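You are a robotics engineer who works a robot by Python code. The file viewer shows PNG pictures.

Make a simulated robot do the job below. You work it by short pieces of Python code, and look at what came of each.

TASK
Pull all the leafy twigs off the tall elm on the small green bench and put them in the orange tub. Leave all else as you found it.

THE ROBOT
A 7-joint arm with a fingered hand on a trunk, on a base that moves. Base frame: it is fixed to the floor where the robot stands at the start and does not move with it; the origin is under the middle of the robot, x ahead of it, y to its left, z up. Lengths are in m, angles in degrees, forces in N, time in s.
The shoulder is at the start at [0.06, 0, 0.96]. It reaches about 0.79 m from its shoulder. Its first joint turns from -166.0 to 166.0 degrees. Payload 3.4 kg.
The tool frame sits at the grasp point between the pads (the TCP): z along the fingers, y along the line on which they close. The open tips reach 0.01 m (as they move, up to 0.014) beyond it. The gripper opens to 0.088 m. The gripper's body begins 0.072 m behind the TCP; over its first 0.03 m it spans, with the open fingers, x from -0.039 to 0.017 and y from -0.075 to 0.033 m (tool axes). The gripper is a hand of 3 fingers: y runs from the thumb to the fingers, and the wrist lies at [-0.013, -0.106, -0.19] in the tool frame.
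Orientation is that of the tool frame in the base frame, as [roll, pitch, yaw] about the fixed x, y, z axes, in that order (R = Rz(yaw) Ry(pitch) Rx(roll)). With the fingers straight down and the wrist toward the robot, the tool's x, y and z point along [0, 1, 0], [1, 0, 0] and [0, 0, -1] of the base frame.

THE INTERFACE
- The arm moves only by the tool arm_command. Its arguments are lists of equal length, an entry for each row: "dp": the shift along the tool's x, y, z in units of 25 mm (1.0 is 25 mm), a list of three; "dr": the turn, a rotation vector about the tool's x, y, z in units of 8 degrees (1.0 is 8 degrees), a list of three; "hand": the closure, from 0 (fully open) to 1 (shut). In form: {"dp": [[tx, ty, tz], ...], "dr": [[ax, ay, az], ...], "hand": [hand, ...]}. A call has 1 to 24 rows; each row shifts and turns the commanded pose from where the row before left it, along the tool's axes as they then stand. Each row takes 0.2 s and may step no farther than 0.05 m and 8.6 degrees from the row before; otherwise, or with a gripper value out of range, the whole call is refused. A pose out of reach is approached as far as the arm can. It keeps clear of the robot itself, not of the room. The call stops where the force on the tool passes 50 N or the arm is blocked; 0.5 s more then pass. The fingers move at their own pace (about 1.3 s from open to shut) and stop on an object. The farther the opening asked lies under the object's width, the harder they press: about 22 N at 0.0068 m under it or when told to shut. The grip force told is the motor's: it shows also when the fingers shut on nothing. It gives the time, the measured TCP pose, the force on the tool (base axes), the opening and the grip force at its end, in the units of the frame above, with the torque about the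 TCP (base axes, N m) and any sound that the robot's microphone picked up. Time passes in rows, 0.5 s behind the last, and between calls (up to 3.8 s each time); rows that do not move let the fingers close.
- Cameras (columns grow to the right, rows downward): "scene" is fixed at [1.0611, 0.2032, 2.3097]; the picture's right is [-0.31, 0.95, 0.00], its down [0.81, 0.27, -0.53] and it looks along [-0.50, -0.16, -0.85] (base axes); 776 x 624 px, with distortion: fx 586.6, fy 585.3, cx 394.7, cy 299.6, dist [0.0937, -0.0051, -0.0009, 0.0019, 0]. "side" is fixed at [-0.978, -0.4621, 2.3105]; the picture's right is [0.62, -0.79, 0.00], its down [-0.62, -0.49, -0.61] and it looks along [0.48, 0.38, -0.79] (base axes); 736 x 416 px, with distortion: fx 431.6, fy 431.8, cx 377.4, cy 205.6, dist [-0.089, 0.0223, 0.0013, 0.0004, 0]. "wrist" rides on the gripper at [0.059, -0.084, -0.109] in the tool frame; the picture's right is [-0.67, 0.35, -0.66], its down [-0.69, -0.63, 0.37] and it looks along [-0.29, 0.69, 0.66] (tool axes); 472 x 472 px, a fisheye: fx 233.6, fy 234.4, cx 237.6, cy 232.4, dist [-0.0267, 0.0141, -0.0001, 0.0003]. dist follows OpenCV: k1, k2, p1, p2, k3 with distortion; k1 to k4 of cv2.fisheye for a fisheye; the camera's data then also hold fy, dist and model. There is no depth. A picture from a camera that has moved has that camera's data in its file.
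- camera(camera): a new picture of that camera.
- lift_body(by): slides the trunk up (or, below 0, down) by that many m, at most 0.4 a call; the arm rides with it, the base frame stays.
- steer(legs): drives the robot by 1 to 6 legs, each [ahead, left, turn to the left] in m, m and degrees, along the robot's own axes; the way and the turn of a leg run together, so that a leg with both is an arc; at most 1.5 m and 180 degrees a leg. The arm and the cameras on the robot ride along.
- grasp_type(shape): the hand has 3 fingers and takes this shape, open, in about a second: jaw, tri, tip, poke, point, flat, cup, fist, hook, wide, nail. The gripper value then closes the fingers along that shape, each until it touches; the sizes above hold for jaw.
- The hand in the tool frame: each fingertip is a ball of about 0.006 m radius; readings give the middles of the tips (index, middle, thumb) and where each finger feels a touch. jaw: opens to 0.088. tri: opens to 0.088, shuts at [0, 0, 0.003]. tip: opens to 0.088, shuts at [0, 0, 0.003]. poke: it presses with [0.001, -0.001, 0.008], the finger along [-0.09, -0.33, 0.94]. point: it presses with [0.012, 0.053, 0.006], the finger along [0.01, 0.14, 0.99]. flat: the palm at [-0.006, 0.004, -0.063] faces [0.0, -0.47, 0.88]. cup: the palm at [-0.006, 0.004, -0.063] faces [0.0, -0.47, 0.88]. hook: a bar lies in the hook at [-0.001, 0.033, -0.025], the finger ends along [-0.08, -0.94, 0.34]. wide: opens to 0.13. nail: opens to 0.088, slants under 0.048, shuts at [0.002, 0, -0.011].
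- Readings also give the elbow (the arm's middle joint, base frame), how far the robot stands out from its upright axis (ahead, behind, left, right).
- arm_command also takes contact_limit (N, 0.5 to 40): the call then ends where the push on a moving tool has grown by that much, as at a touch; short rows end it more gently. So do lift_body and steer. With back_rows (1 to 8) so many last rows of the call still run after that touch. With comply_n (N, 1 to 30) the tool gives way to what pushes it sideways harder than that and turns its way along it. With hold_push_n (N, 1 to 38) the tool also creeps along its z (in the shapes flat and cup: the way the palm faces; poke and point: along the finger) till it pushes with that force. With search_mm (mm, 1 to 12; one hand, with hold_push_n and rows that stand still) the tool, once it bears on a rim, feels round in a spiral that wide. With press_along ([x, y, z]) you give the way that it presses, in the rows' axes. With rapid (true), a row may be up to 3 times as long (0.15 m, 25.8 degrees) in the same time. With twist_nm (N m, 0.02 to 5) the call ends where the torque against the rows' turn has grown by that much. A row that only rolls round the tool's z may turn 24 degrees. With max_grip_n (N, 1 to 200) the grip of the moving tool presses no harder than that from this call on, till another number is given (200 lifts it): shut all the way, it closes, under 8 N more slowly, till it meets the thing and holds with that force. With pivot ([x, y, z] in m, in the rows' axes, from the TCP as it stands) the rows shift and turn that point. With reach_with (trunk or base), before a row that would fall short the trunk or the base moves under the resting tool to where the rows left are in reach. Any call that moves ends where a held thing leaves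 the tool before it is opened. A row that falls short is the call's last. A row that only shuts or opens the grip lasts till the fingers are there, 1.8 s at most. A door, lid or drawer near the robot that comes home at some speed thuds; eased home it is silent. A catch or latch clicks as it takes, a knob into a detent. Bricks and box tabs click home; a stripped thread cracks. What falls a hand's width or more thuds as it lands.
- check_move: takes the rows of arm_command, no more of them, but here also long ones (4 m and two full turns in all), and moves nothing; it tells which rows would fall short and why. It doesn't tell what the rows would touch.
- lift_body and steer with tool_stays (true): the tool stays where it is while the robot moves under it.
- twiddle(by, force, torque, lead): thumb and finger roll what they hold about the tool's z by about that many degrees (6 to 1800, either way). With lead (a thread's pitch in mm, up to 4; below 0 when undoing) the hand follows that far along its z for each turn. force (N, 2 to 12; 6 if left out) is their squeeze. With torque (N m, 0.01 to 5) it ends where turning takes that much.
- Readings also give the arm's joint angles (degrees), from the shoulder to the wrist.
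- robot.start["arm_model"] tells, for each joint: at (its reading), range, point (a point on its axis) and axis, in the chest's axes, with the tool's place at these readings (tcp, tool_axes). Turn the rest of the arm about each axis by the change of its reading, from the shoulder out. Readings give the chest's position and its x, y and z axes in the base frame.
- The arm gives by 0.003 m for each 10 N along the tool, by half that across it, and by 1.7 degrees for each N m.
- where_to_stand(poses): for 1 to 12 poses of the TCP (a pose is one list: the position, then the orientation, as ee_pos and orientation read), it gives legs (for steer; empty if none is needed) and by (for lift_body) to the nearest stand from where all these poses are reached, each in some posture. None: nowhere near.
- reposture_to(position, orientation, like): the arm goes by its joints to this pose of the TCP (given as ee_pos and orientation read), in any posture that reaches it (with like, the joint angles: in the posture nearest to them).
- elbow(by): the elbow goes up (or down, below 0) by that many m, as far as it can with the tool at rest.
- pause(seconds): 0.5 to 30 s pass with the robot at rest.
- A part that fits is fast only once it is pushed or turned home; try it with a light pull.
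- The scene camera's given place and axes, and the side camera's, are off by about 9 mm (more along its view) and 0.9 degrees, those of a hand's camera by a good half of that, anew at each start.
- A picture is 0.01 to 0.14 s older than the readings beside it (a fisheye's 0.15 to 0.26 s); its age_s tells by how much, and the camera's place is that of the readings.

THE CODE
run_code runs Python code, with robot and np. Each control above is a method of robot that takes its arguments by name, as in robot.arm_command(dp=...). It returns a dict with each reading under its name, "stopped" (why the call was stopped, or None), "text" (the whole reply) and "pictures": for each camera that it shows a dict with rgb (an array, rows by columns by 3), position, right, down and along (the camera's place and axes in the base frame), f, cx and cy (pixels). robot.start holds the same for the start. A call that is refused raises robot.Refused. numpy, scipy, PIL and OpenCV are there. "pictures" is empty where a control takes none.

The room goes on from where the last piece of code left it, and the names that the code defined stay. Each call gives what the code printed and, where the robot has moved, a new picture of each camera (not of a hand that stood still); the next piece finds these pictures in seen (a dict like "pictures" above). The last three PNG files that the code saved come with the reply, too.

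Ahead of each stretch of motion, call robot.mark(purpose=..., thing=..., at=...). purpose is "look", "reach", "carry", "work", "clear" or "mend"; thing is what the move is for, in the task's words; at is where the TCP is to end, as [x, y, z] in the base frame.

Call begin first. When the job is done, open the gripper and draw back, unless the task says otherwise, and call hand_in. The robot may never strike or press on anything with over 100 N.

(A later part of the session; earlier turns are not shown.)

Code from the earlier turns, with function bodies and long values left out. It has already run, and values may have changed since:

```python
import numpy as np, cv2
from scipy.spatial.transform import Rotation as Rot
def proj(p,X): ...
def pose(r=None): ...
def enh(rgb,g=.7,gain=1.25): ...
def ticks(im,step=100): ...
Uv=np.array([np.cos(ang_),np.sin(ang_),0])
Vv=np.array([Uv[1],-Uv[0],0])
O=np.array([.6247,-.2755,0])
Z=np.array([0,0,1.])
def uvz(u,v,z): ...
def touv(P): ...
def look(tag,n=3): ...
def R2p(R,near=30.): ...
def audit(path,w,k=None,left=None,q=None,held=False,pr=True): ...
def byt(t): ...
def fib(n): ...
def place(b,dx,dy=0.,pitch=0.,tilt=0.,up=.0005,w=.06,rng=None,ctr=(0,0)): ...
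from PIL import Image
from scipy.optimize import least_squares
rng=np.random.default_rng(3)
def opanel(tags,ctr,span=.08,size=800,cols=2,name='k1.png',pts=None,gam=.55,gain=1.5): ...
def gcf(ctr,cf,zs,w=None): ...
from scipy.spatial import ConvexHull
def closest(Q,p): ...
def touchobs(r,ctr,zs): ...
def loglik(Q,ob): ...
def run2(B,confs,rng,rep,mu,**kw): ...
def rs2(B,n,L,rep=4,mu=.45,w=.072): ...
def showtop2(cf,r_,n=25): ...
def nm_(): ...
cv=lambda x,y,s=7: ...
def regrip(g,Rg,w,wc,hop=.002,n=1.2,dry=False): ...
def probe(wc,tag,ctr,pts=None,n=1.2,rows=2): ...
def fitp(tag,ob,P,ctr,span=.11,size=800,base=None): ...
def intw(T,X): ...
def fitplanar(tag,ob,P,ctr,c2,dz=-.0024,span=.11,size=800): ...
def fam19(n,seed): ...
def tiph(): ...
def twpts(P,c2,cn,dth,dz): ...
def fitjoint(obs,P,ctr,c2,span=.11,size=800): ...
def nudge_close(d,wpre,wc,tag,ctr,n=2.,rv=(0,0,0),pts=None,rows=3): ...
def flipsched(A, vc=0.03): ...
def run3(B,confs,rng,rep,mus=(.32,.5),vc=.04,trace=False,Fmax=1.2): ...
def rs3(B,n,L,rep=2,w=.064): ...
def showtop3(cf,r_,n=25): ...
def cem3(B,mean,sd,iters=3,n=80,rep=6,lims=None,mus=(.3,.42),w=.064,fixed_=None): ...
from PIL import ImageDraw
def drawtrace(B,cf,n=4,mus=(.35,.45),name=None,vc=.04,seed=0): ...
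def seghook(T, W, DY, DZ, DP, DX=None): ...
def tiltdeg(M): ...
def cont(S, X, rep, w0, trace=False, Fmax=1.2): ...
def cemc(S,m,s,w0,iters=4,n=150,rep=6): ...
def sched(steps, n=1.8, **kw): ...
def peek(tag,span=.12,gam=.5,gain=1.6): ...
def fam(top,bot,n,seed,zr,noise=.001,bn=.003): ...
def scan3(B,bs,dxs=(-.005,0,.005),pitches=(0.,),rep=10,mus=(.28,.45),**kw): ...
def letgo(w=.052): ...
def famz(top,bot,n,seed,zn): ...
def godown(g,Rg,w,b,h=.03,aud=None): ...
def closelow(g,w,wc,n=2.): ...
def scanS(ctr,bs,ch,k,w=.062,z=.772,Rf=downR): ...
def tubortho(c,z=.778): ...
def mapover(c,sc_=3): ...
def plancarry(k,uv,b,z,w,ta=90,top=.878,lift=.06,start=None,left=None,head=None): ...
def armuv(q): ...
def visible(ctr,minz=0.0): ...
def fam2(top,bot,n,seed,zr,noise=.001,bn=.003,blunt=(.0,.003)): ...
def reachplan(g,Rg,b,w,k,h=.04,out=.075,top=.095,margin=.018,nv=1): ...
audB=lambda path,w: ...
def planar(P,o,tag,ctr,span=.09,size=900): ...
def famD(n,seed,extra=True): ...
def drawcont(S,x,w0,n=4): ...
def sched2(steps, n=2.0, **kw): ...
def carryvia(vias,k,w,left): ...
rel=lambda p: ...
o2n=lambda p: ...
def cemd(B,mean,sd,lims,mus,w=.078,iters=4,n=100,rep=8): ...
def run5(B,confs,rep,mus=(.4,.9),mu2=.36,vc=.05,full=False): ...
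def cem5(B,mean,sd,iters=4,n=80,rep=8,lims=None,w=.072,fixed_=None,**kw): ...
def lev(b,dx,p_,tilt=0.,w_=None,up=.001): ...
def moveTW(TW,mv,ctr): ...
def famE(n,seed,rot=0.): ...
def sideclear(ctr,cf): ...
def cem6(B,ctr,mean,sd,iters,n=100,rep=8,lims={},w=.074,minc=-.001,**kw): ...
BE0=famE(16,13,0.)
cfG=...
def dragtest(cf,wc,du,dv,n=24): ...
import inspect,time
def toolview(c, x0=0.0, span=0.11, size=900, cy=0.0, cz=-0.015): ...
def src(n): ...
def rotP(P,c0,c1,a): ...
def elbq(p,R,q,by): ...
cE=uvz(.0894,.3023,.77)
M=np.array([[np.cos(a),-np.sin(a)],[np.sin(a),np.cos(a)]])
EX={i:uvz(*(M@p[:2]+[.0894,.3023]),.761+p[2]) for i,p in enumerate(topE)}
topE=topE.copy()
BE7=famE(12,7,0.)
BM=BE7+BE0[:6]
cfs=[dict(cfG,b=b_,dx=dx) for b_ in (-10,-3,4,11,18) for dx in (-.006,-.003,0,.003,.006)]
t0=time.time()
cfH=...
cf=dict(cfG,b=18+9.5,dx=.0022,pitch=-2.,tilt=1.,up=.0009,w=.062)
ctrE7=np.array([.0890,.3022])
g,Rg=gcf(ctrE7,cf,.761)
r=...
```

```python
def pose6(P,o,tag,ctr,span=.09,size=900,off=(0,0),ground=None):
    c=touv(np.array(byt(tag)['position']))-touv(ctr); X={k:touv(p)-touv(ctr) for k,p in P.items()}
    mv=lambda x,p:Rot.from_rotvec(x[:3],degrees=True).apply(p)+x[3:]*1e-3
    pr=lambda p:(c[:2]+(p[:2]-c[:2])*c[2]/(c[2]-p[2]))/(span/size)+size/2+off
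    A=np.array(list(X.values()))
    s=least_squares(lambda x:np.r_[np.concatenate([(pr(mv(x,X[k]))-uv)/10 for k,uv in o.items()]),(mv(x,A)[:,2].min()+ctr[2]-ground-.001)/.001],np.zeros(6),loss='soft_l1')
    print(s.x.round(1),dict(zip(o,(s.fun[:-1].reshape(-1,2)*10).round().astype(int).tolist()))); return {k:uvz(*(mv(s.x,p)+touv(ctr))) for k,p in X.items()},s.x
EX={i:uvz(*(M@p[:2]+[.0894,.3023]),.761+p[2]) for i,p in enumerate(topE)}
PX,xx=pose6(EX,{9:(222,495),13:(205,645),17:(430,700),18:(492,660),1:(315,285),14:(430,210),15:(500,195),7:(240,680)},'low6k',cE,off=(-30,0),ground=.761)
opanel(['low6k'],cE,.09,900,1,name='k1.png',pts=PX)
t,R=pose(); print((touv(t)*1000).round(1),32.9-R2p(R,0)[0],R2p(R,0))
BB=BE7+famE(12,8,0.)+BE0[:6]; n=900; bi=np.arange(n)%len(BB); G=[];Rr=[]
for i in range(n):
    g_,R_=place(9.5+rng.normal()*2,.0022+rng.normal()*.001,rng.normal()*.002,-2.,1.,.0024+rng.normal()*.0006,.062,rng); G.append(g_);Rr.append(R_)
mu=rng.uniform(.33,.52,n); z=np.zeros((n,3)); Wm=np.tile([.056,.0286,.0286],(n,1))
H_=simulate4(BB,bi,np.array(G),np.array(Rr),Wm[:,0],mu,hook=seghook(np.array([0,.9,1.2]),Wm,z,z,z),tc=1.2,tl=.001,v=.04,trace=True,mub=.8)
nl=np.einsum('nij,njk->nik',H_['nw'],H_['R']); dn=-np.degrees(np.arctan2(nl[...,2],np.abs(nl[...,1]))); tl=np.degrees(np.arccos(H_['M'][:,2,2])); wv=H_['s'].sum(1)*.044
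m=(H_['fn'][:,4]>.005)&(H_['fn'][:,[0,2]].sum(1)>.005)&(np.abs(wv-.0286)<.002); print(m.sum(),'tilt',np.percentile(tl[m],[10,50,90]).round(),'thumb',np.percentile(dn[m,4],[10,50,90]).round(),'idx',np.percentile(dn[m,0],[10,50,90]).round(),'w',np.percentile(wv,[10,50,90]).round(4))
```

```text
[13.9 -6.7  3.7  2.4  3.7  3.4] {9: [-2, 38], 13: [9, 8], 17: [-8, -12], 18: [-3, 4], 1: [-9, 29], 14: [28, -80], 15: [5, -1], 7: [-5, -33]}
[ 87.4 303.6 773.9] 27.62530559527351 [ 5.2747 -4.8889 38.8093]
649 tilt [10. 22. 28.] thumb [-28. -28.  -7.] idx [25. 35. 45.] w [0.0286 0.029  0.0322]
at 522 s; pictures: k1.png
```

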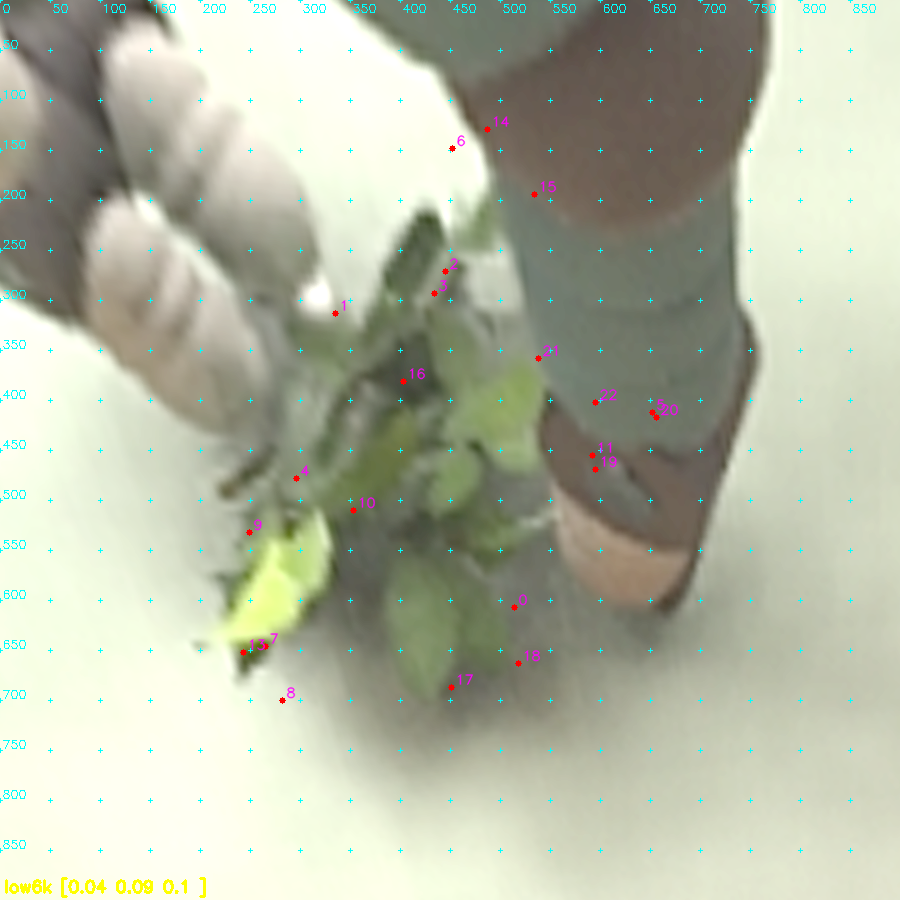

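```python
sel=np.where(m&(dn[:,4]>-18)&(dn[:,4]<14))[0]; print(len(sel),np.percentile(tl[sel],[10,50,90]).round(),np.percentile(dn[sel,0],[10,50,90]).round())
STT=dict(B=BB,bi=bi[sel],mu=mu[sel],x=H_['x'][sel],M=H_['M'][sel],s=H_['s'][sel],g=H_['g'][sel],R=H_['R'][sel])
def cont2(S,X,rep,w0,mu2=.31,full=False):
    o=cont(S,X,rep,w0,trace=True); n=len(o['j']); z=np.zeros((n,2))
    o2=simulate4(S['B'],S['bi'][o['j']],o['g'],o['R'],z[:,0],np.full(n,mu2),hook=seghook(np.array([0,.35]),z,z,z,z),tc=.35,tl=.001,v=.05,init=(o['x'],o['M'],o['s']),trace=True)
    ok=(o2['zmin']>.004)&(o2['fn'].sum(1)>.3)
    return (ok,o,o2) if full else (ok*.7+(o['ok']>0)*.3).reshape(-1,rep).mean(1)
def cemc2(S,m,s,w0,iters=4,n=120,rep=8,zmin=-.002):
    m=np.array(m,float); s=np.array(s,float); U=np.array([1e3,1e3,1e3,1,1e3]*2)
    for it in range(iters):
        X=m+rng.normal(size=(n,10))*s; X[:,[2,7]]=np.maximum(X[:,[2,7]],zmin+np.abs(np.radians(X[:,[3,8]]))*.02); X[:,[0,5]]=np.clip(X[:,[0,5]],0,w0+.004)
        y=cont2(S,X,rep,w0); el=np.argsort(-y-rng.random(n)*1e-3)[:n//6]; m=X[el].mean(0); s=.4*s+.6*X[el].std(0); print(it,'mean %.2f elite %.2f'%(y.mean(),y[el].mean()),(m*U).round(1),(s*U).round(1))
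    return m
t0=time.time()
XS=np.array([[.022,0,.008,0,0,.016,0,.017,0,0],[.022,0,0,0,0,.016,0,.012,0,0],[.022,0,-.002,0,0,.016,0,.004,0,0],[.024,0,.012,0,0,.020,0,.022,0,0],[.02,0,0,0,0,.01,0,0,0,0]])
print(cont2(STT,XS,60,.0286).round(2),time.time()-t0)
mc=cemc2(STT,[.023,0,.004,0,0,.017,0,.013,0,0],[.004,.005,.006,8,.002,.004,.008,.008,12,.003],.0286,5); print(cont2(STT,mc,100,.0286),time.time()-t0)
```

```text
285 [ 9. 12. 18.] [37. 43. 46.]
[0.63 0.65 0.55 0.3  0.52] 7.018269062042236
0 mean 0.45 elite 0.78 [22.3 -2.5  4.9  2.5 -0.1 18.  -2.4 10.3  5.6  0.7] [ 3.6  5.3  4.   8.2  2.1  3.8  8.1  6.8 11.6  3.1]
1 mean 0.51 elite 0.76 [21.9  0.   4.9  4.2  0.1 17.7 -1.4 12.1  9.   2.2] [ 3.6  5.   3.4  7.9  1.8  3.7  8.1  6.3 13.   3.1]
2 mean 0.53 elite 0.77 [21.2  0.5  4.1  3.6 -0.3 15.7 -2.7 11.9 11.6  1.8] [ 3.3  4.9  2.5  7.8  1.6  3.4  6.5  6.  11.6  3.1]
3 mean 0.58 elite 0.82 [19.6  0.5  3.7  2.5  0.7 15.1 -0.9 14.4 17.3  1.2] [ 2.9  4.5  2.2  6.5  1.6  3.4  7.1  6.1 10.2  2.8]
4 mean 0.64 elite 0.89 [19.7  1.6  4.2  2.2  0.4 15.9 -2.3 19.  21.   0.3] [3.2 4.1 2.1 6.9 1.4 2.9 6.7 5.1 8.4 3.2]
[0.659] 134.6069610118866
at 522 s; pictures: none, as the robot has not moved
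```

```python
robot.mark(purpose='mend',thing='fallen leafy twig',at=(pose()[0]+Z*.015).tolist())
r=sched([(0,0,0,.025),(0,0,.0005,.023),(0,0,.002,.0215),(0,0,.0035,.021),(0,0,.0035,.021)],2.)
c=look('up6k',3); opanel(['up6k'],cE,.09,900,1,name='k1.png')
```

```text
w 0.0286 grip 1.2 F None z 0.7761
   index {'p': [5.9, 16.4, 5.4], 'lat': 20, 'down': 40}
   middle {'p': [-9.7, 17.0, 8.4], 'lat': -20, 'down': 61}
   thumb {'p': [0.5, -15.4, 3.2], 'lat': 10, 'down': -4}
[[0.0046, 0.0199, 0.0024], [-0.0085, 0.0202, 0.0026], [-0.0004, -0.0202, 0.0036]] 523.3 None tips [774.5 774.1 771.8]
at 523 s; pictures: scene, wrist, side, k1.png
```

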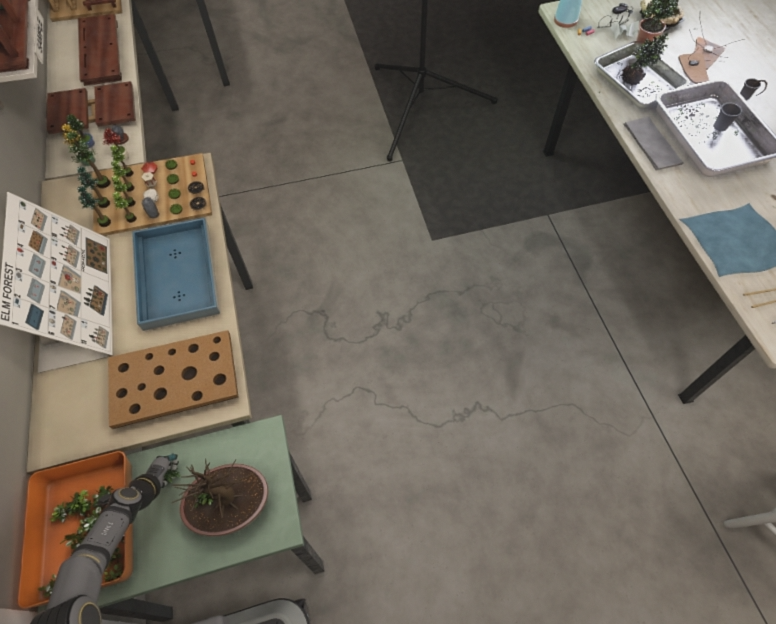

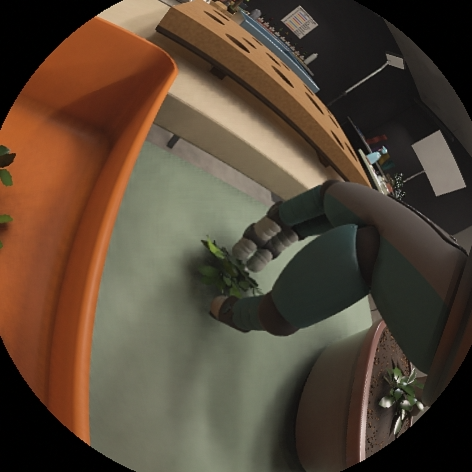

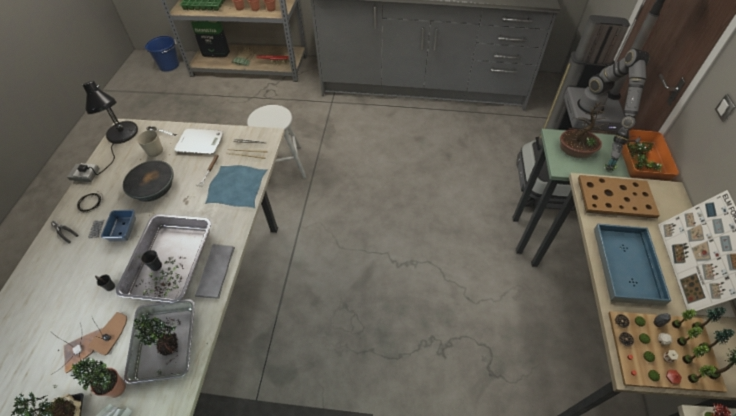

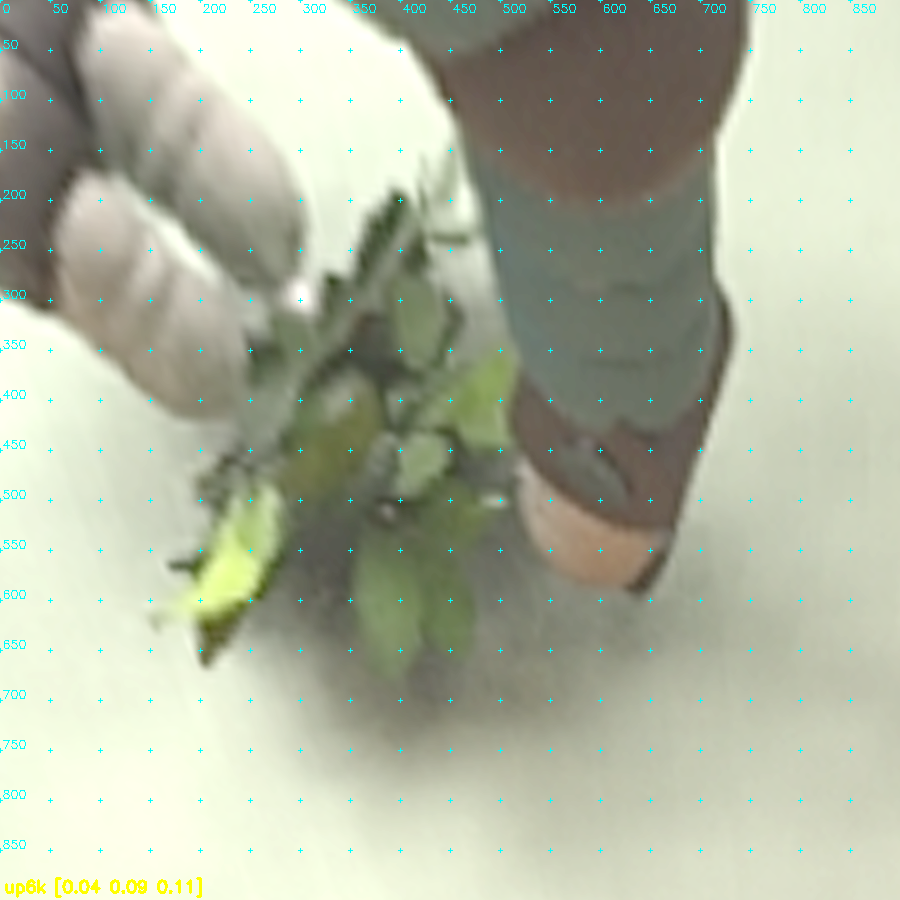

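```python
r=sched([(0,0,.0015,.020),(0,0,.003,.020),(0,0,.0045,.019),(0,0,.006,.018),(0,0,.0075,.017),(0,0,.0075,.017)],2.)
c=look('up6l',3); opanel(['up6l'],cE,.09,900,1,name='k1.png')
```

```text
w 0.0222 grip 2.5 F None z 0.7851
   index {'p': [5.3, 12.7, 6.3], 'lat': 0, 'down': 52}
   middle {'p': [-9.3, 12.3, 5.6], 'lat': -9, 'down': 39}
   thumb {'p': [1.0, -13.1, 3.7], 'lat': 15, 'down': 11}
[[0.0053, 0.0155, 0.0026], [-0.0087, 0.0158, 0.0027], [-0.0005, -0.0185, 0.0026]] 525.1 None tips [783.2 782.8 781.8]
at 525 s; pictures: scene, wrist, side, k1.png
```

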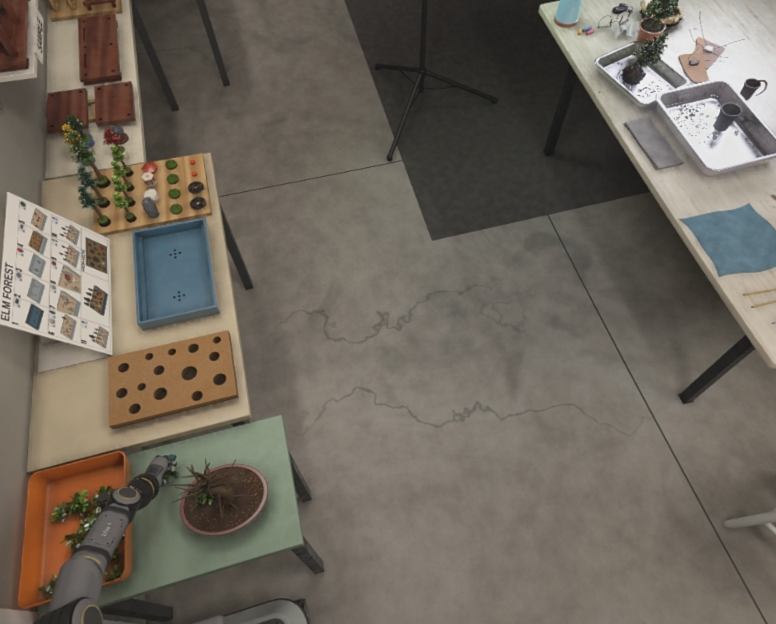

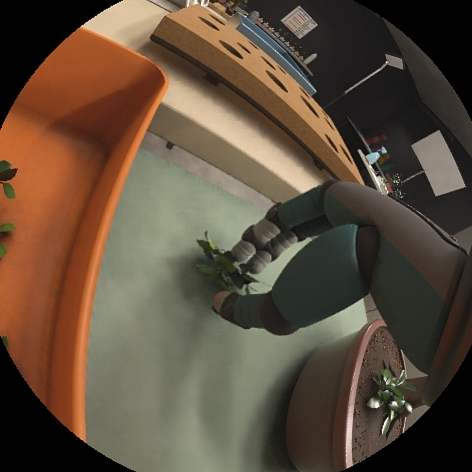

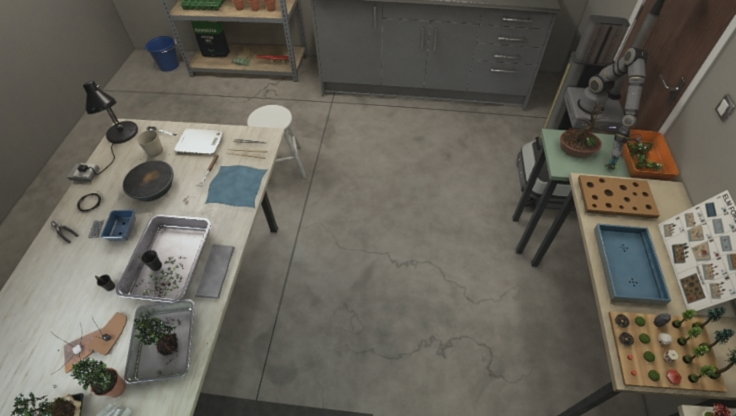

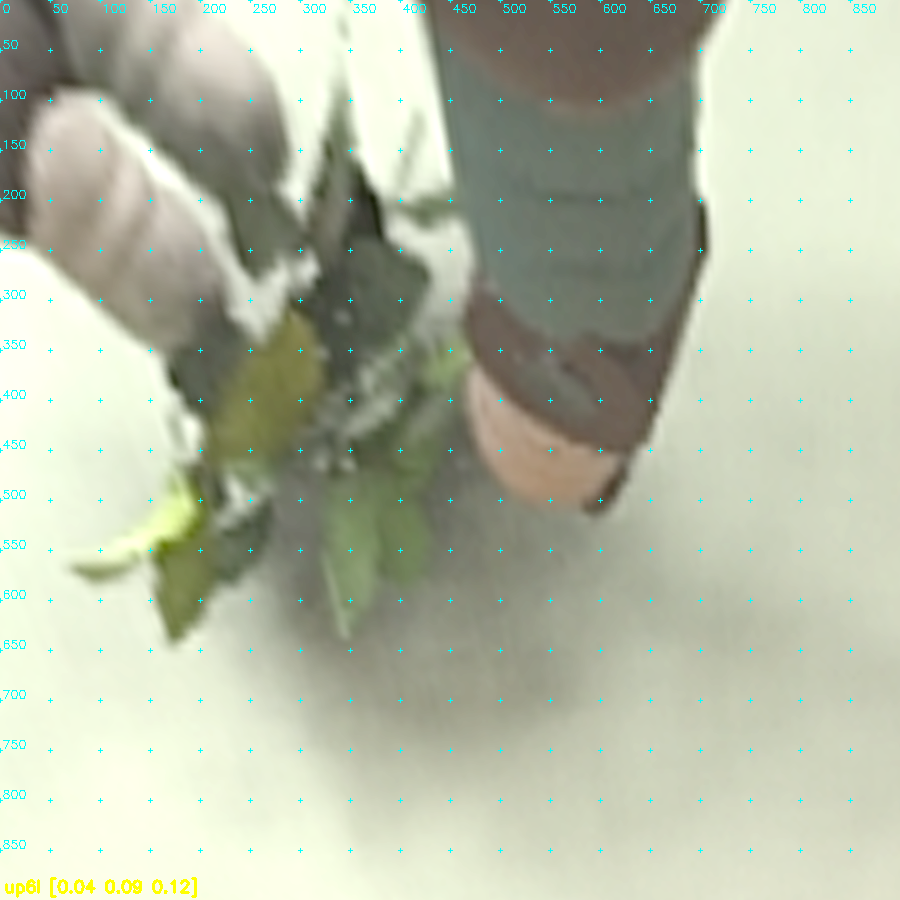

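```python
c=look('up6m',8)
ims=[]
for t_ in ('low6k','up6k','up6m'):
    c=byt(t_); im=cv2.resize(enh(c['rgb'],.5,1.5)[215:325,180:290],None,fx=8,fy=8,interpolation=cv2.INTER_CUBIC); im=ticks(im,80); cv2.putText(im,t_,(4,870),0,.8,(255,255,0),2); ims.append(im)
c=byt('ab6k'); im=cv2.resize(enh(c['rgb'],.5,1.5)[230:340,145:255],None,fx=8,fy=8,interpolation=cv2.INTER_CUBIC); ims=[ticks(im,80)]+ims
Image.fromarray(np.vstack([np.hstack(ims[:2]),np.hstack(ims[2:])])).save('k1.png')
r=robot.camera(camera='scene'); print({k:r.get(k) for k in ('t','touch','fingertips','grip_width')})
```

```text
{'t': None, 'touch': None, 'fingertips': None, 'grip_width': None}
at 525 s; pictures: k1.png
```

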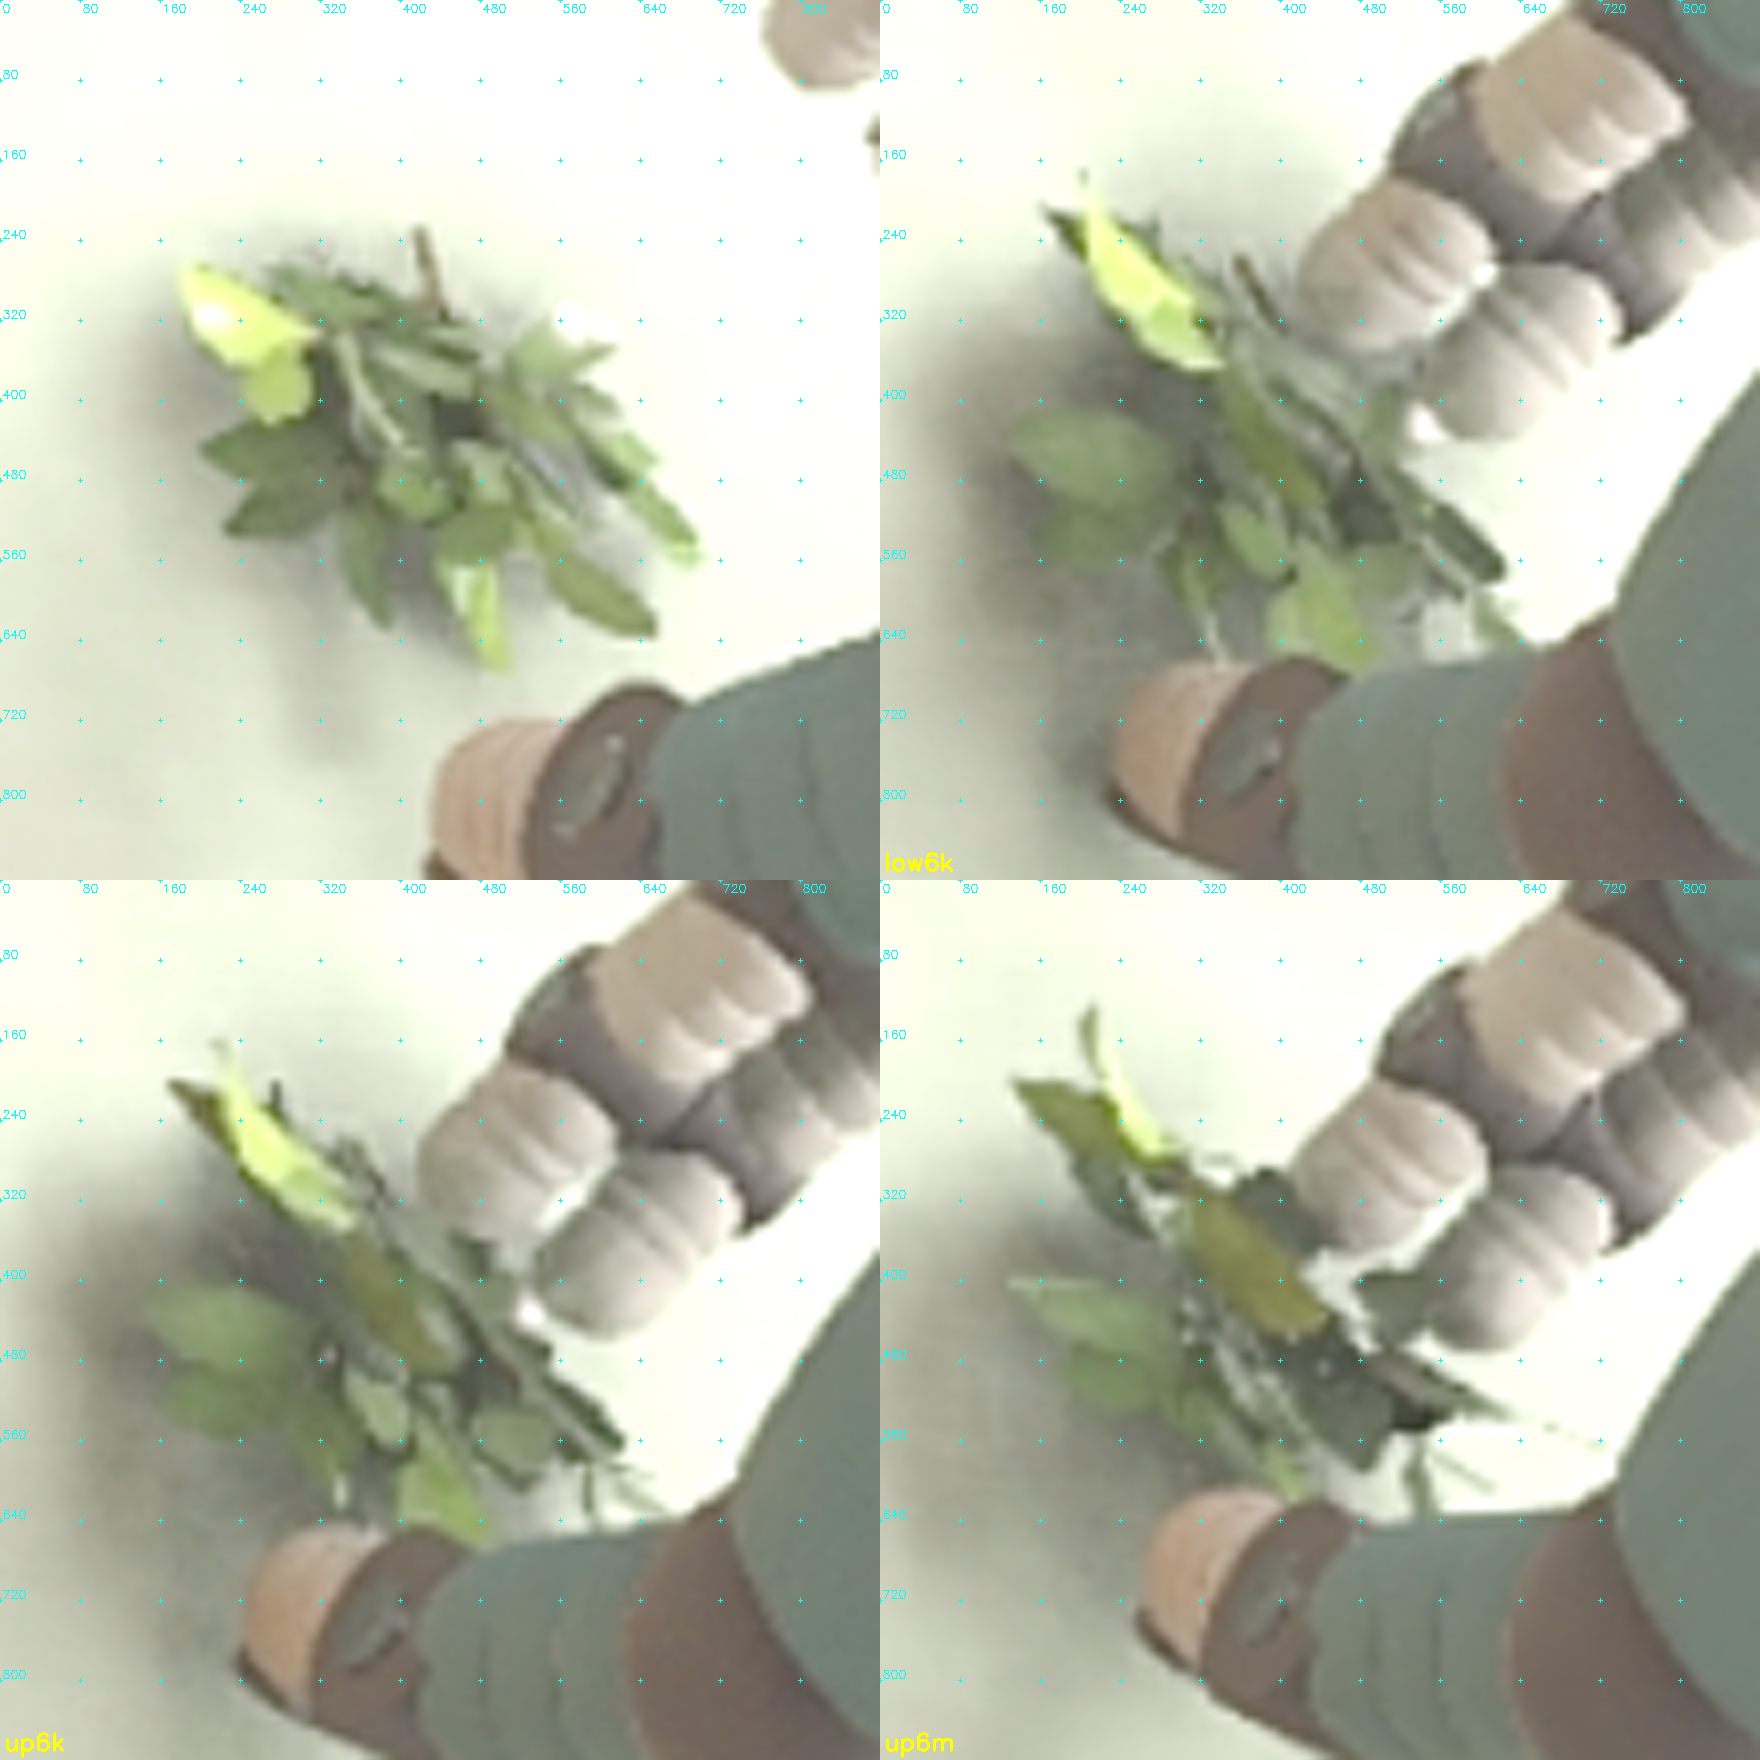

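```python
OB={'ab6k':((145,230),{9:(420,228),13:(188,265),17:(200,452),18:(222,530),11:(385,628),20:(505,668),12:(657,635),15:(700,562),14:(697,545),1:(612,325),2:(655,465),10:(280,422)}),
'low6k':((180,215),{9:(357,258),13:(203,172),8:(162,208),7:(275,218),17:(125,440),18:(160,545),11:(340,660),10:(340,368),3:(485,665)}),
'up6k':((180,215),{9:(340,262),13:(218,162),8:(168,202),7:(275,202),17:(145,425),18:(165,530),11:(340,625),10:(350,345),3:(490,660)}),
'up6m':((180,215),{13:(213,127),8:(130,202),17:(127,400),18:(190,505),12:(725,568),3:(490,588)})}
def toW(X,x,a0=18.):
    P=Rot.from_rotvec(x[:3],degrees=True).apply(X)+x[3:]*1e-3; a=np.radians(a0); M_=np.array([[np.cos(a),-np.sin(a),0],[np.sin(a),np.cos(a),0],[0,0,1]]); P=P@M_.T+[.0894,.3023,.761]; return O+P[:,:1]*Uv+P[:,1:2]*Vv+P[:,2:]*Z
VS=list(OB)
def fB(x):
    X=topE+x[24:24+69].reshape(-1,3)*1e-3; r=[x[24:93]/1.5,x[93:]/1.5,x[:2]/1.]
    for j,v in enumerate(VS):
        W_=toW(X,x[6*j:6*j+6]); (x0,y0),ob=OB[v]; uv=(proj(byt(v),W_[list(ob)])+x[93:]-[x0,y0]+.5)*8-.5; r.append(((uv-np.array(list(ob.values())))/10).ravel()); r.append([(W_[:,2].min()-.7615)/.001])
    return np.concatenate(r)
x0=np.zeros(95); x0[7],x0[13],x0[19]=-12,-17,-35; x0[11],x0[17],x0[23]=5,7,15
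sB=least_squares(fB,x0,loss='soft_l1'); print(sB.x[:24].reshape(4,6).round(1),sB.x[93:].round(1),sB.cost)
XB=topE+sB.x[24:93].reshape(-1,3)*1e-3
TO={'low6k':([[4.9,17.1,6.1],[-8.6,20.3,9.4],[.1,-16.8,2.7]],[[5.1,20.2,3.8],[-9,23.1,3.9],[.7,-21.8,2.7]]),'up6k':([[5.9,16.4,5.4],[-9.7,17,8.4],[.5,-15.4,3.2]],[[4.6,19.9,2.4],[-8.5,20.2,2.6],[-.4,-20.2,3.6]]),'up6m':([[5.3,12.7,6.3],[-9.3,12.3,5.6],[1,-13.1,3.7]],[[5.3,15.5,2.6],[-8.7,15.8,2.7],[-.5,-18.5,2.6]])}
im=Image.new('RGB',(1800,900),'white'); d=ImageDraw.Draw(im); f1=lambda P:np.c_[P[:,0]*12000+480,700-P[:,2]*12000]; f2=lambda P:np.c_[P[:,0]*12000+1380,450+P[:,1]*12000]
Hh=ConvexHull(XB)
for f in (f1,f2):
    p=f(XB)
    for tr in Hh.simplices: d.polygon([tuple(p[k]) for k in tr],outline=(0,150,0))
    for i,q in enumerate(p): d.text(tuple(q+3),str(i),fill=0)
for j,(v,col) in enumerate(zip(VS[1:],('red','blue','magenta'))):
    t,R=byt(v)['tool']; x=sB.x[6*j+6:6*j+12]; B0=toW(np.zeros((1,3)),x)[0]; A_=(toW(np.eye(3),x)-B0)
    T_,C_=[((np.array(a)*1e-3)@R.T+t-B0)@A_.T for a in TO[v]]; print(v,(C_*1000).round(1).tolist(),(T_*1000).round(1).tolist())
    for f in (f1,f2):
        for a,b in zip(f(T_),f(C_)): d.ellipse([b[0]-72,b[1]-72,b[0]+72,b[1]+72],outline=col); d.line([tuple(a),tuple(b)],fill=col,width=3)
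im.save('k1.png')
```

```text
[[  0.7   0.5   1.8  -2.9   0.3   0.3]
 [ 10.1  -5.8   9.    1.3   4.1   1.7]
 [ 12.3  -7.6   9.4  -1.    5.1   2.8]
 [ 14.4 -17.5   6.2  -3.3   4.7   6.5]] [-0.4 -0.1] 22.39411742685698
low6k [[-22.4, 4.8, 10.2], [-25.1, -9.1, 12.6], [19.3, 0.2, 5.6]] [[-19.7, 4.3, 7.5], [-23.2, -9.5, 6.7], [14.4, -0.4, 6.4]]
up6k [[-19.9, 4.9, 13.1], [-20.2, -8.0, 15.4], [19.3, -1.3, 5.5]] [[-17.1, 5.6, 9.4], [-18.1, -10.3, 9.4], [14.6, -0.2, 6.6]]
up6m [[-8.5, 5.5, 18.5], [-7.8, -8.2, 21.2], [23.7, -0.0, 7.6]] [[-7.2, 4.7, 14.2], [-5.4, -9.4, 17.5], [18.2, 1.2, 8.2]]
at 525 s; pictures: k1.png
```

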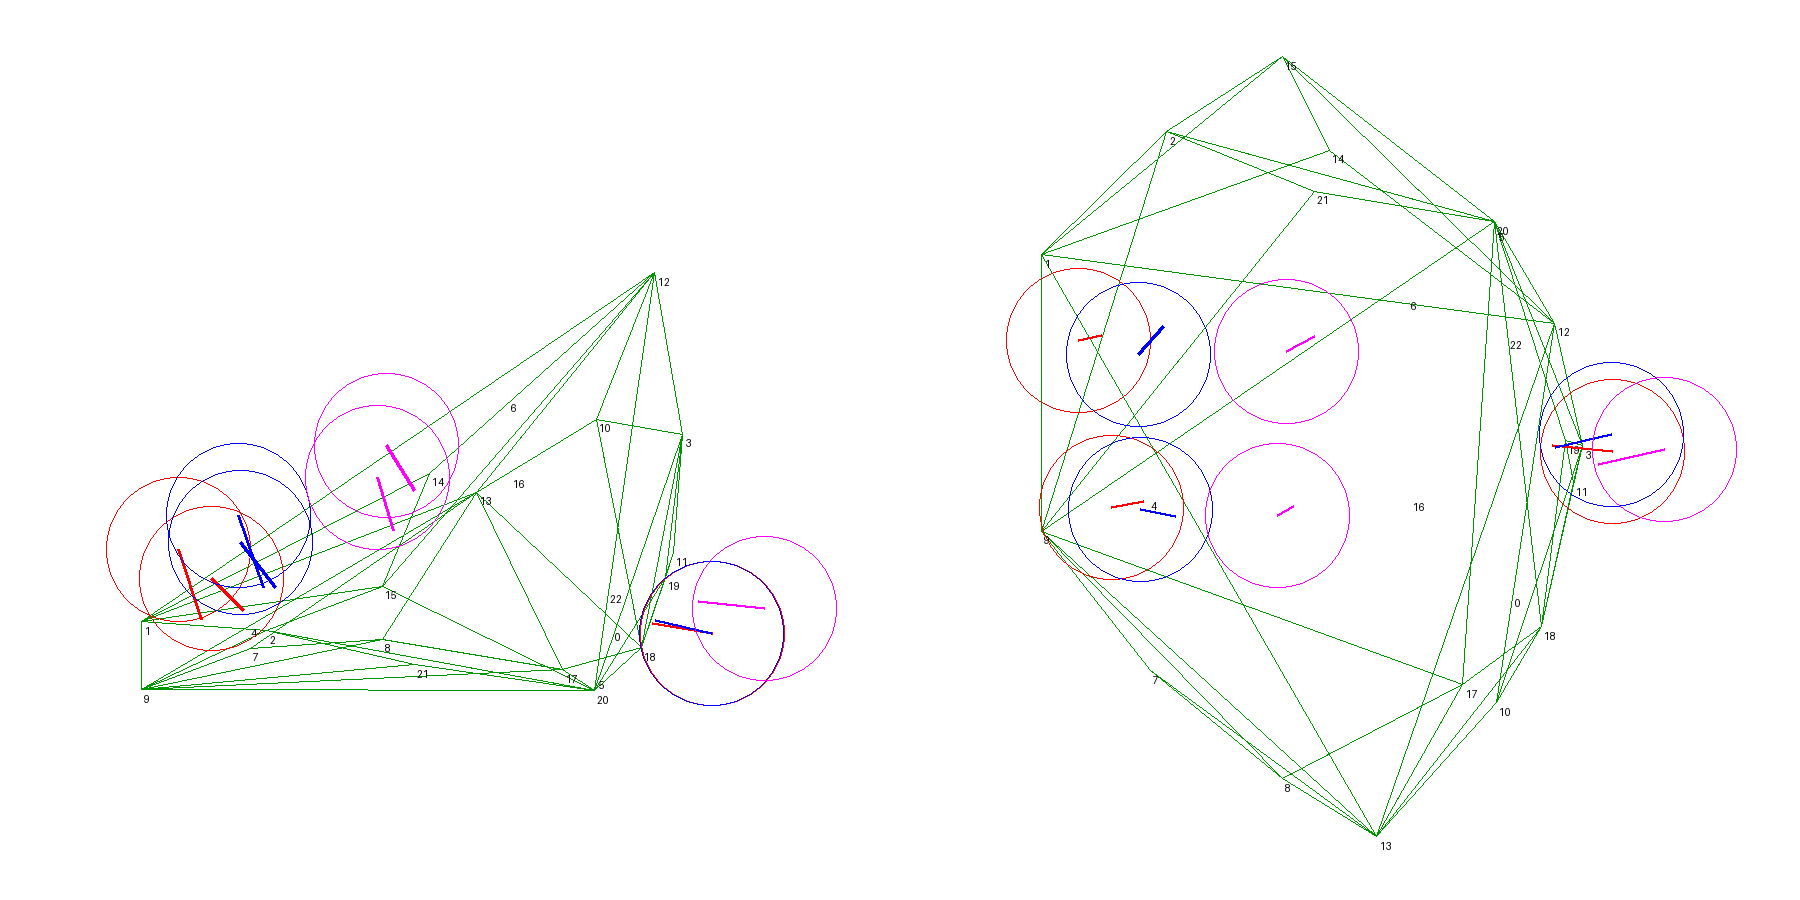

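```python
import os; print(os.cpu_count()); print((XB*1000).round(1).tolist())
for v in VS[1:]: t,R=byt(v)['tool']; print(v,(touv(t)*1000).round(1))
def famF(n,seed):
    rg_=np.random.default_rng(seed); out=[]
    for i in range(n):
        T=XB.copy(); T[:,2]-=rg_.uniform(0,.0012); T[12,2]=rg_.uniform(.029,.036); T[[11,19,3],0]-=rg_.uniform(0,.002); T[[18,20,5],0]+=rg_.uniform(0,.0015)
        out+=fam2(T,np.array([[-.008,.004,0],[0,-.012,0],[.003,.009,0],[.008,-.015,0]]),1,seed*100+i,(0,1e-6),noise=.0009,bn=.002,blunt=(.001,.003))
    return out
BF=famF(30,11); t0=time.time()
n=1200; bi=np.arange(n)%len(BF); G=[];Rr=[]
for i in range(n):
    g_,R_=place(5+rng.normal()*2,.000+rng.normal()*.001,rng.normal()*.001,-2.,1.,.0024+rng.normal()*.0006,.062,rng); G.append(g_);Rr.append(R_)
mu=rng.uniform(.33,.55,n); T=np.array([0,.8,1.,1.2,1.3,1.9,2.1]); Wm=np.tile([.056,.0286,.0286,.021,.021,.017,.017],(n,1)); DZ=np.tile([0,0,0,.0022,.0022,.0112,.0112],(n,1)); z=0*DZ
H_=simulate4(BF,bi,np.array(G),np.array(Rr),Wm[:,0],mu,hook=seghook(T,Wm,z,DZ,z),tc=2.1,tl=.001,v=.04,trace=True,mub=.85)
def desc(H_):
    nl=np.einsum('nij,njk->nik',H_['nw'],H_['R']); dn=-np.degrees(np.arctan2(nl[...,2],np.abs(nl[...,1]))); return dn,np.degrees(np.arccos(np.clip(H_['M'][:,2,2],-1,1))),H_['s'].sum(1)*.044
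dn,tl,wv=desc(H_); w1=H_['out'][10][2].sum(1)*.044; w2=H_['out'][13][2].sum(1)*.044
pc=lambda a:np.percentile(a,[10,50,90]).round(1)
print('all: w1',pc(w1*1e3),'w2',pc(w2*1e3),'w3',pc(wv*1e3),'tilt',pc(tl),'thumb',pc(dn[:,4]),'idx',pc(dn[:,0]),time.time()-t0)
m=(H_['fn'][:,4]>.3)&(H_['fn'][:,[0,2]].sum(1)>.3)&(np.abs(wv-.0228)<.0025)&(w2>.0265)&(w1<.032)&(dn[:,4]>-2)&((dn[:,0]+dn[:,2])/2>32)
print(m.sum(),'tilt',pc(tl[m]),'thumb',pc(dn[m,4]),'idx',pc(dn[m,0]),pc(dn[m,2]),'mu',pc(mu[m]*100),np.bincount(bi[m]))
```

```text
2
[[11.0, 12.0, 6.0], [-28.2, -16.3, 6.5], [-17.8, -26.5, 5.8], [16.9, -0.3, 22.1], [-19.3, 3.9, 6.3], [9.7, -18.5, 2.0], [2.3, -12.7, 25.1], [-19.1, 18.4, 4.3], [-8.1, 27.4, 5.1], [-28.2, 6.8, 0.9], [9.7, 21.0, 23.4], [16.1, 2.7, 12.3], [14.6, -10.6, 35.6], [-0.3, 32.2, 17.3], [-4.2, -25.0, 18.9], [-8.2, -32.8, 9.5], [2.5, 4.0, 18.8], [6.9, 19.5, 2.5], [13.5, 14.7, 4.4], [15.5, -0.8, 10.2], [9.5, -19.0, 0.8], [-5.5, -21.6, 2.9], [10.6, -9.5, 9.2]]
low6k [ 87.4 303.6 773.9]
up6k [ 86.3 304.  776.1]
up6m [ 87.7 303.7 785.1]
all: w1 [29.3 31.1 33.4] w2 [27.3 29.  31.3] w3 [21.4 22.9 24.6] tilt [21.9 26.5 30.2] thumb [ 0.6  8.8 14.9] idx [25.8 31.2 35.2] 22.76410961151123
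250 tilt [21.2 24.7 27.3] thumb [ 6.1 10.8 16.1] idx [32.2 33.6 35.5] [32.  34.1 36.1] mu [36.4 45.5 53.1] [18  0 15  9  1  3 21  2  1 39  0  0  0 25 12  0  5 21 29  0  1 19  0  1  0  8  2  3  0 15]
at 525 s; pictures: none, as the robot has not moved
```

```python
sel=np.where(m)[0]; STT=dict(B=BF,bi=bi[sel],mu=mu[sel],x=H_['x'][sel],M=H_['M'][sel],s=H_['s'][sel],g=H_['g'][sel],R=H_['R'][sel])
def cont3(S,X,rep,w0,mu2=.31,full=False,mub=.85,seg=.4):
    X=np.repeat(np.atleast_2d(X),rep,0); n=len(X); K=X.shape[1]//5; j=rng.integers(0,len(S['bi']),n); z=np.zeros((n,1)); A=X.reshape(n,K,5)
    T=np.r_[np.arange(K+1)*seg,K*seg+.15,K*seg+.55]; f=lambda i,a=0:np.c_[z+a,A[:,:,i],A[:,-1:,i],A[:,-1:,i]]
    W=f(0,w0); W[:,-2:]=0; DZ=f(2); DZ[:,-1]+=.035
    o=simulate4(S['B'],S['bi'][j],S['g'][j],S['R'][j],W[:,0],S['mu'][j],hook=seghook(T,W,f(1),DZ,f(3),f(4)),tc=T[-1],tl=.001,v=.04,init=(S['x'][j],S['M'][j],S['s'][j]),trace=True,mub=mub); o['j']=j; z=np.zeros((n,2))
    o2=simulate4(S['B'],S['bi'][j],o['g'],o['R'],z[:,0],np.full(n,mu2),hook=seghook(np.array([0,.3]),z,z,z,z),tc=.3,tl=.001,v=.05,init=(o['x'],o['M'],o['s']),trace=True)
    ok=(o2['zmin']>.004)&(o2['fn'].sum(1)>.3); ok1=(o['zmin']>.004)&(o['fn'].sum(1)>.3)
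    return (ok,ok1,o,o2) if full else (ok*.7+ok1*.3).reshape(-1,rep).mean(1)
def cemc3(S,m,s,w0,iters=4,n=120,rep=8,zmin=-.014,wmax=.04,**kw):
    m=np.array(m,float); s=np.array(s,float); K=len(m)//5; U=np.array([1e3,1e3,1e3,1,1e3]*K)
    for it in range(iters):
        X=m+rng.normal(size=(n,5*K))*s; X[:,2::5]=np.maximum(X[:,2::5],zmin+np.abs(np.radians(X[:,3::5]-2))*.02); X[:,0::5]=np.clip(X[:,0::5],0,wmax)
        y=cont3(S,X,rep,w0,**kw); el=np.argsort(-y-rng.random(n)*1e-3)[:n//6]; m=X[el].mean(0); s=.4*s+.6*X[el].std(0); print(it,'mean %.2f elite %.2f'%(y.mean(),y[el].mean()),(m*U).round(1),(s*U).round(1))
    return m,s
t0=time.time()
XS=np.array([[.01,dy/2,dz/2,dp/2,0,.01,dy,dz,dp,0] for dp in (-20,0,20) for dy in (0,.015,.03) for dz in (-.006,.002,.008,.014)])
print(cont3(STT,XS,24,.022).reshape(3,3,4).round(2),time.time()-t0)
```

```text
[[[0.11 0.15 0.09 0.15]
  [0.11 0.12 0.1  0.04]
  [0.05 0.12 0.11 0.09]]

 [[0.02 0.09 0.16 0.12]
  [0.1  0.11 0.14 0.08]
  [0.04 0.16 0.19 0.17]]

 [[0.01 0.08 0.15 0.21]
  [0.04 0.09 0.15 0.17]
  [0.06 0.11 0.15 0.14]]] 14.432624340057373
at 525 s; pictures: none, as the robot has not moved
```

```python
t0=time.time()
m1_,s1_=cemc3(STT,[.026,.008,-.002,10,0,.02,.016,.003,10,0,.014,.022,.010,5,0],[.006,.008,.006,12,.004,.006,.012,.008,16,.006,.005,.015,.01,20,.007],.022,6,n=130,rep=6)
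print(cont3(STT,m1_,100,.022),time.time()-t0)
```

```text
0 mean 0.05 elite 0.17 [22.5  8.2 -2.3 11.3  0.6 16.6 15.9  2.2 14.6 -0.8 13.7 18.5  5.9  7.3 -0.8] [ 5.9  8.   5.3 11.6  4.5  6.2 11.5  7.  13.8  6.4  3.8 17.4  9.2 21.6  6.7]
1 mean 0.06 elite 0.18 [21.7  7.7 -2.5  8.2  1.5 16.4 15.1  1.2 24.5  0.2 14.8 16.9  8.3 17.2  1. ] [ 5.9  8.7  5.2 12.4  4.5  6.5 10.   6.5 13.7  7.1  3.  17.8  8.  19.8  6.7]
2 mean 0.07 elite 0.22 [19.3  7.  -1.5 14.5  0.1 15.6 16.4  1.8 32.   0.1 14.5 22.5  7.3 25.6  2.9] [ 5.4  7.9  5.4 10.8  4.3  5.6 10.1  4.9 12.7  7.2  3.  16.8  6.4 19.3  7. ]
3 mean 0.10 elite 0.33 [18.  10.6  0.6 16.1 -0.8 13.5 20.4  3.  36.5 -2.8 14.1 21.3  6.8 42.6  3.5] [ 5.6  9.6  5.1  9.7  4.3  5.5 10.3  3.8 12.9  7.6  3.  17.9  5.2 17.   6.6]
4 mean 0.19 elite 0.58 [17.5 12.8  1.8 15.7 -1.1 13.  22.5  3.9 35.1 -3.5 13.7 26.8  8.8 54.7  3.4] [ 5.8  8.8  5.4  8.7  4.1  5.4 10.4  3.7 12.3  8.2  2.7 17.3  4.  14.2  6.8]
5 mean 0.31 elite 0.72 [17.6 16.3  3.9 17.7 -0.7 12.9 24.   4.8 33.9 -3.2 13.8 27.3 10.2 63.   4. ] [ 5.  10.1  4.5  8.5  4.2  5.2 11.2  3.  11.7  7.9  2.5 15.8  3.8 12.5  7.4]
[0.588] 133.93354082107544
at 525 s; pictures: none, as the robot has not moved
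```

```python
t0=time.time(); good=[i for i in range(30) if np.bincount(bi[m],minlength=30)[i]>=3]; BG=[BF[i] for i in good]; print(len(BG))
bs_=np.arange(0,360,15); dxs=(-.012,-.006,0,.006,.012)
cfs=[dict(b=b_,dx=dx,dy=0.,pitch=0.,tilt=0.,up=.0005,w=.074,w1=.013,w2=.008,dz=0.) for b_ in bs_ for dx in dxs]
Y=run5(BG,cfs,13,mus=(.36,.52),mu2=.31).mean(1).reshape(len(bs_),-1)
for b_,y in zip(bs_,Y): print(b_,y.round(2))
print(time.time()-t0)
```

```text
15
0 [0. 0. 0. 0. 0.]
15 [0.   0.   0.   0.08 0.  ]
30 [0. 0. 0. 0. 0.]
45 [0.   0.   0.08 0.08 0.08]
60 [0.   0.   0.23 0.23 0.  ]
75 [0. 0. 0. 0. 0.]
90 [0.   0.   0.   0.08 0.  ]
105 [0.   0.   0.08 0.08 0.  ]
120 [0.   0.   0.23 0.   0.  ]
135 [0. 0. 0. 0. 0.]
150 [0. 0. 0. 0. 0.]
165 [0.   0.08 0.   0.   0.  ]
180 [0.   0.   0.   0.08 0.  ]
195 [0.   0.   0.   0.   0.08]
210 [0.   0.   0.08 0.   0.  ]
225 [0.   0.15 0.15 0.08 0.  ]
240 [0.   0.   0.15 0.   0.  ]
255 [0. 0. 0. 0. 0.]
270 [0.   0.15 0.   0.   0.  ]
285 [0.   0.31 0.46 0.08 0.  ]
300 [0.   0.23 0.   0.   0.  ]
315 [0. 0. 0. 0. 0.]
330 [0. 0. 0. 0. 0.]
345 [0. 0. 0. 0. 0.]
47.944297552108765
at 525 s; pictures: none, as the robot has not moved
```

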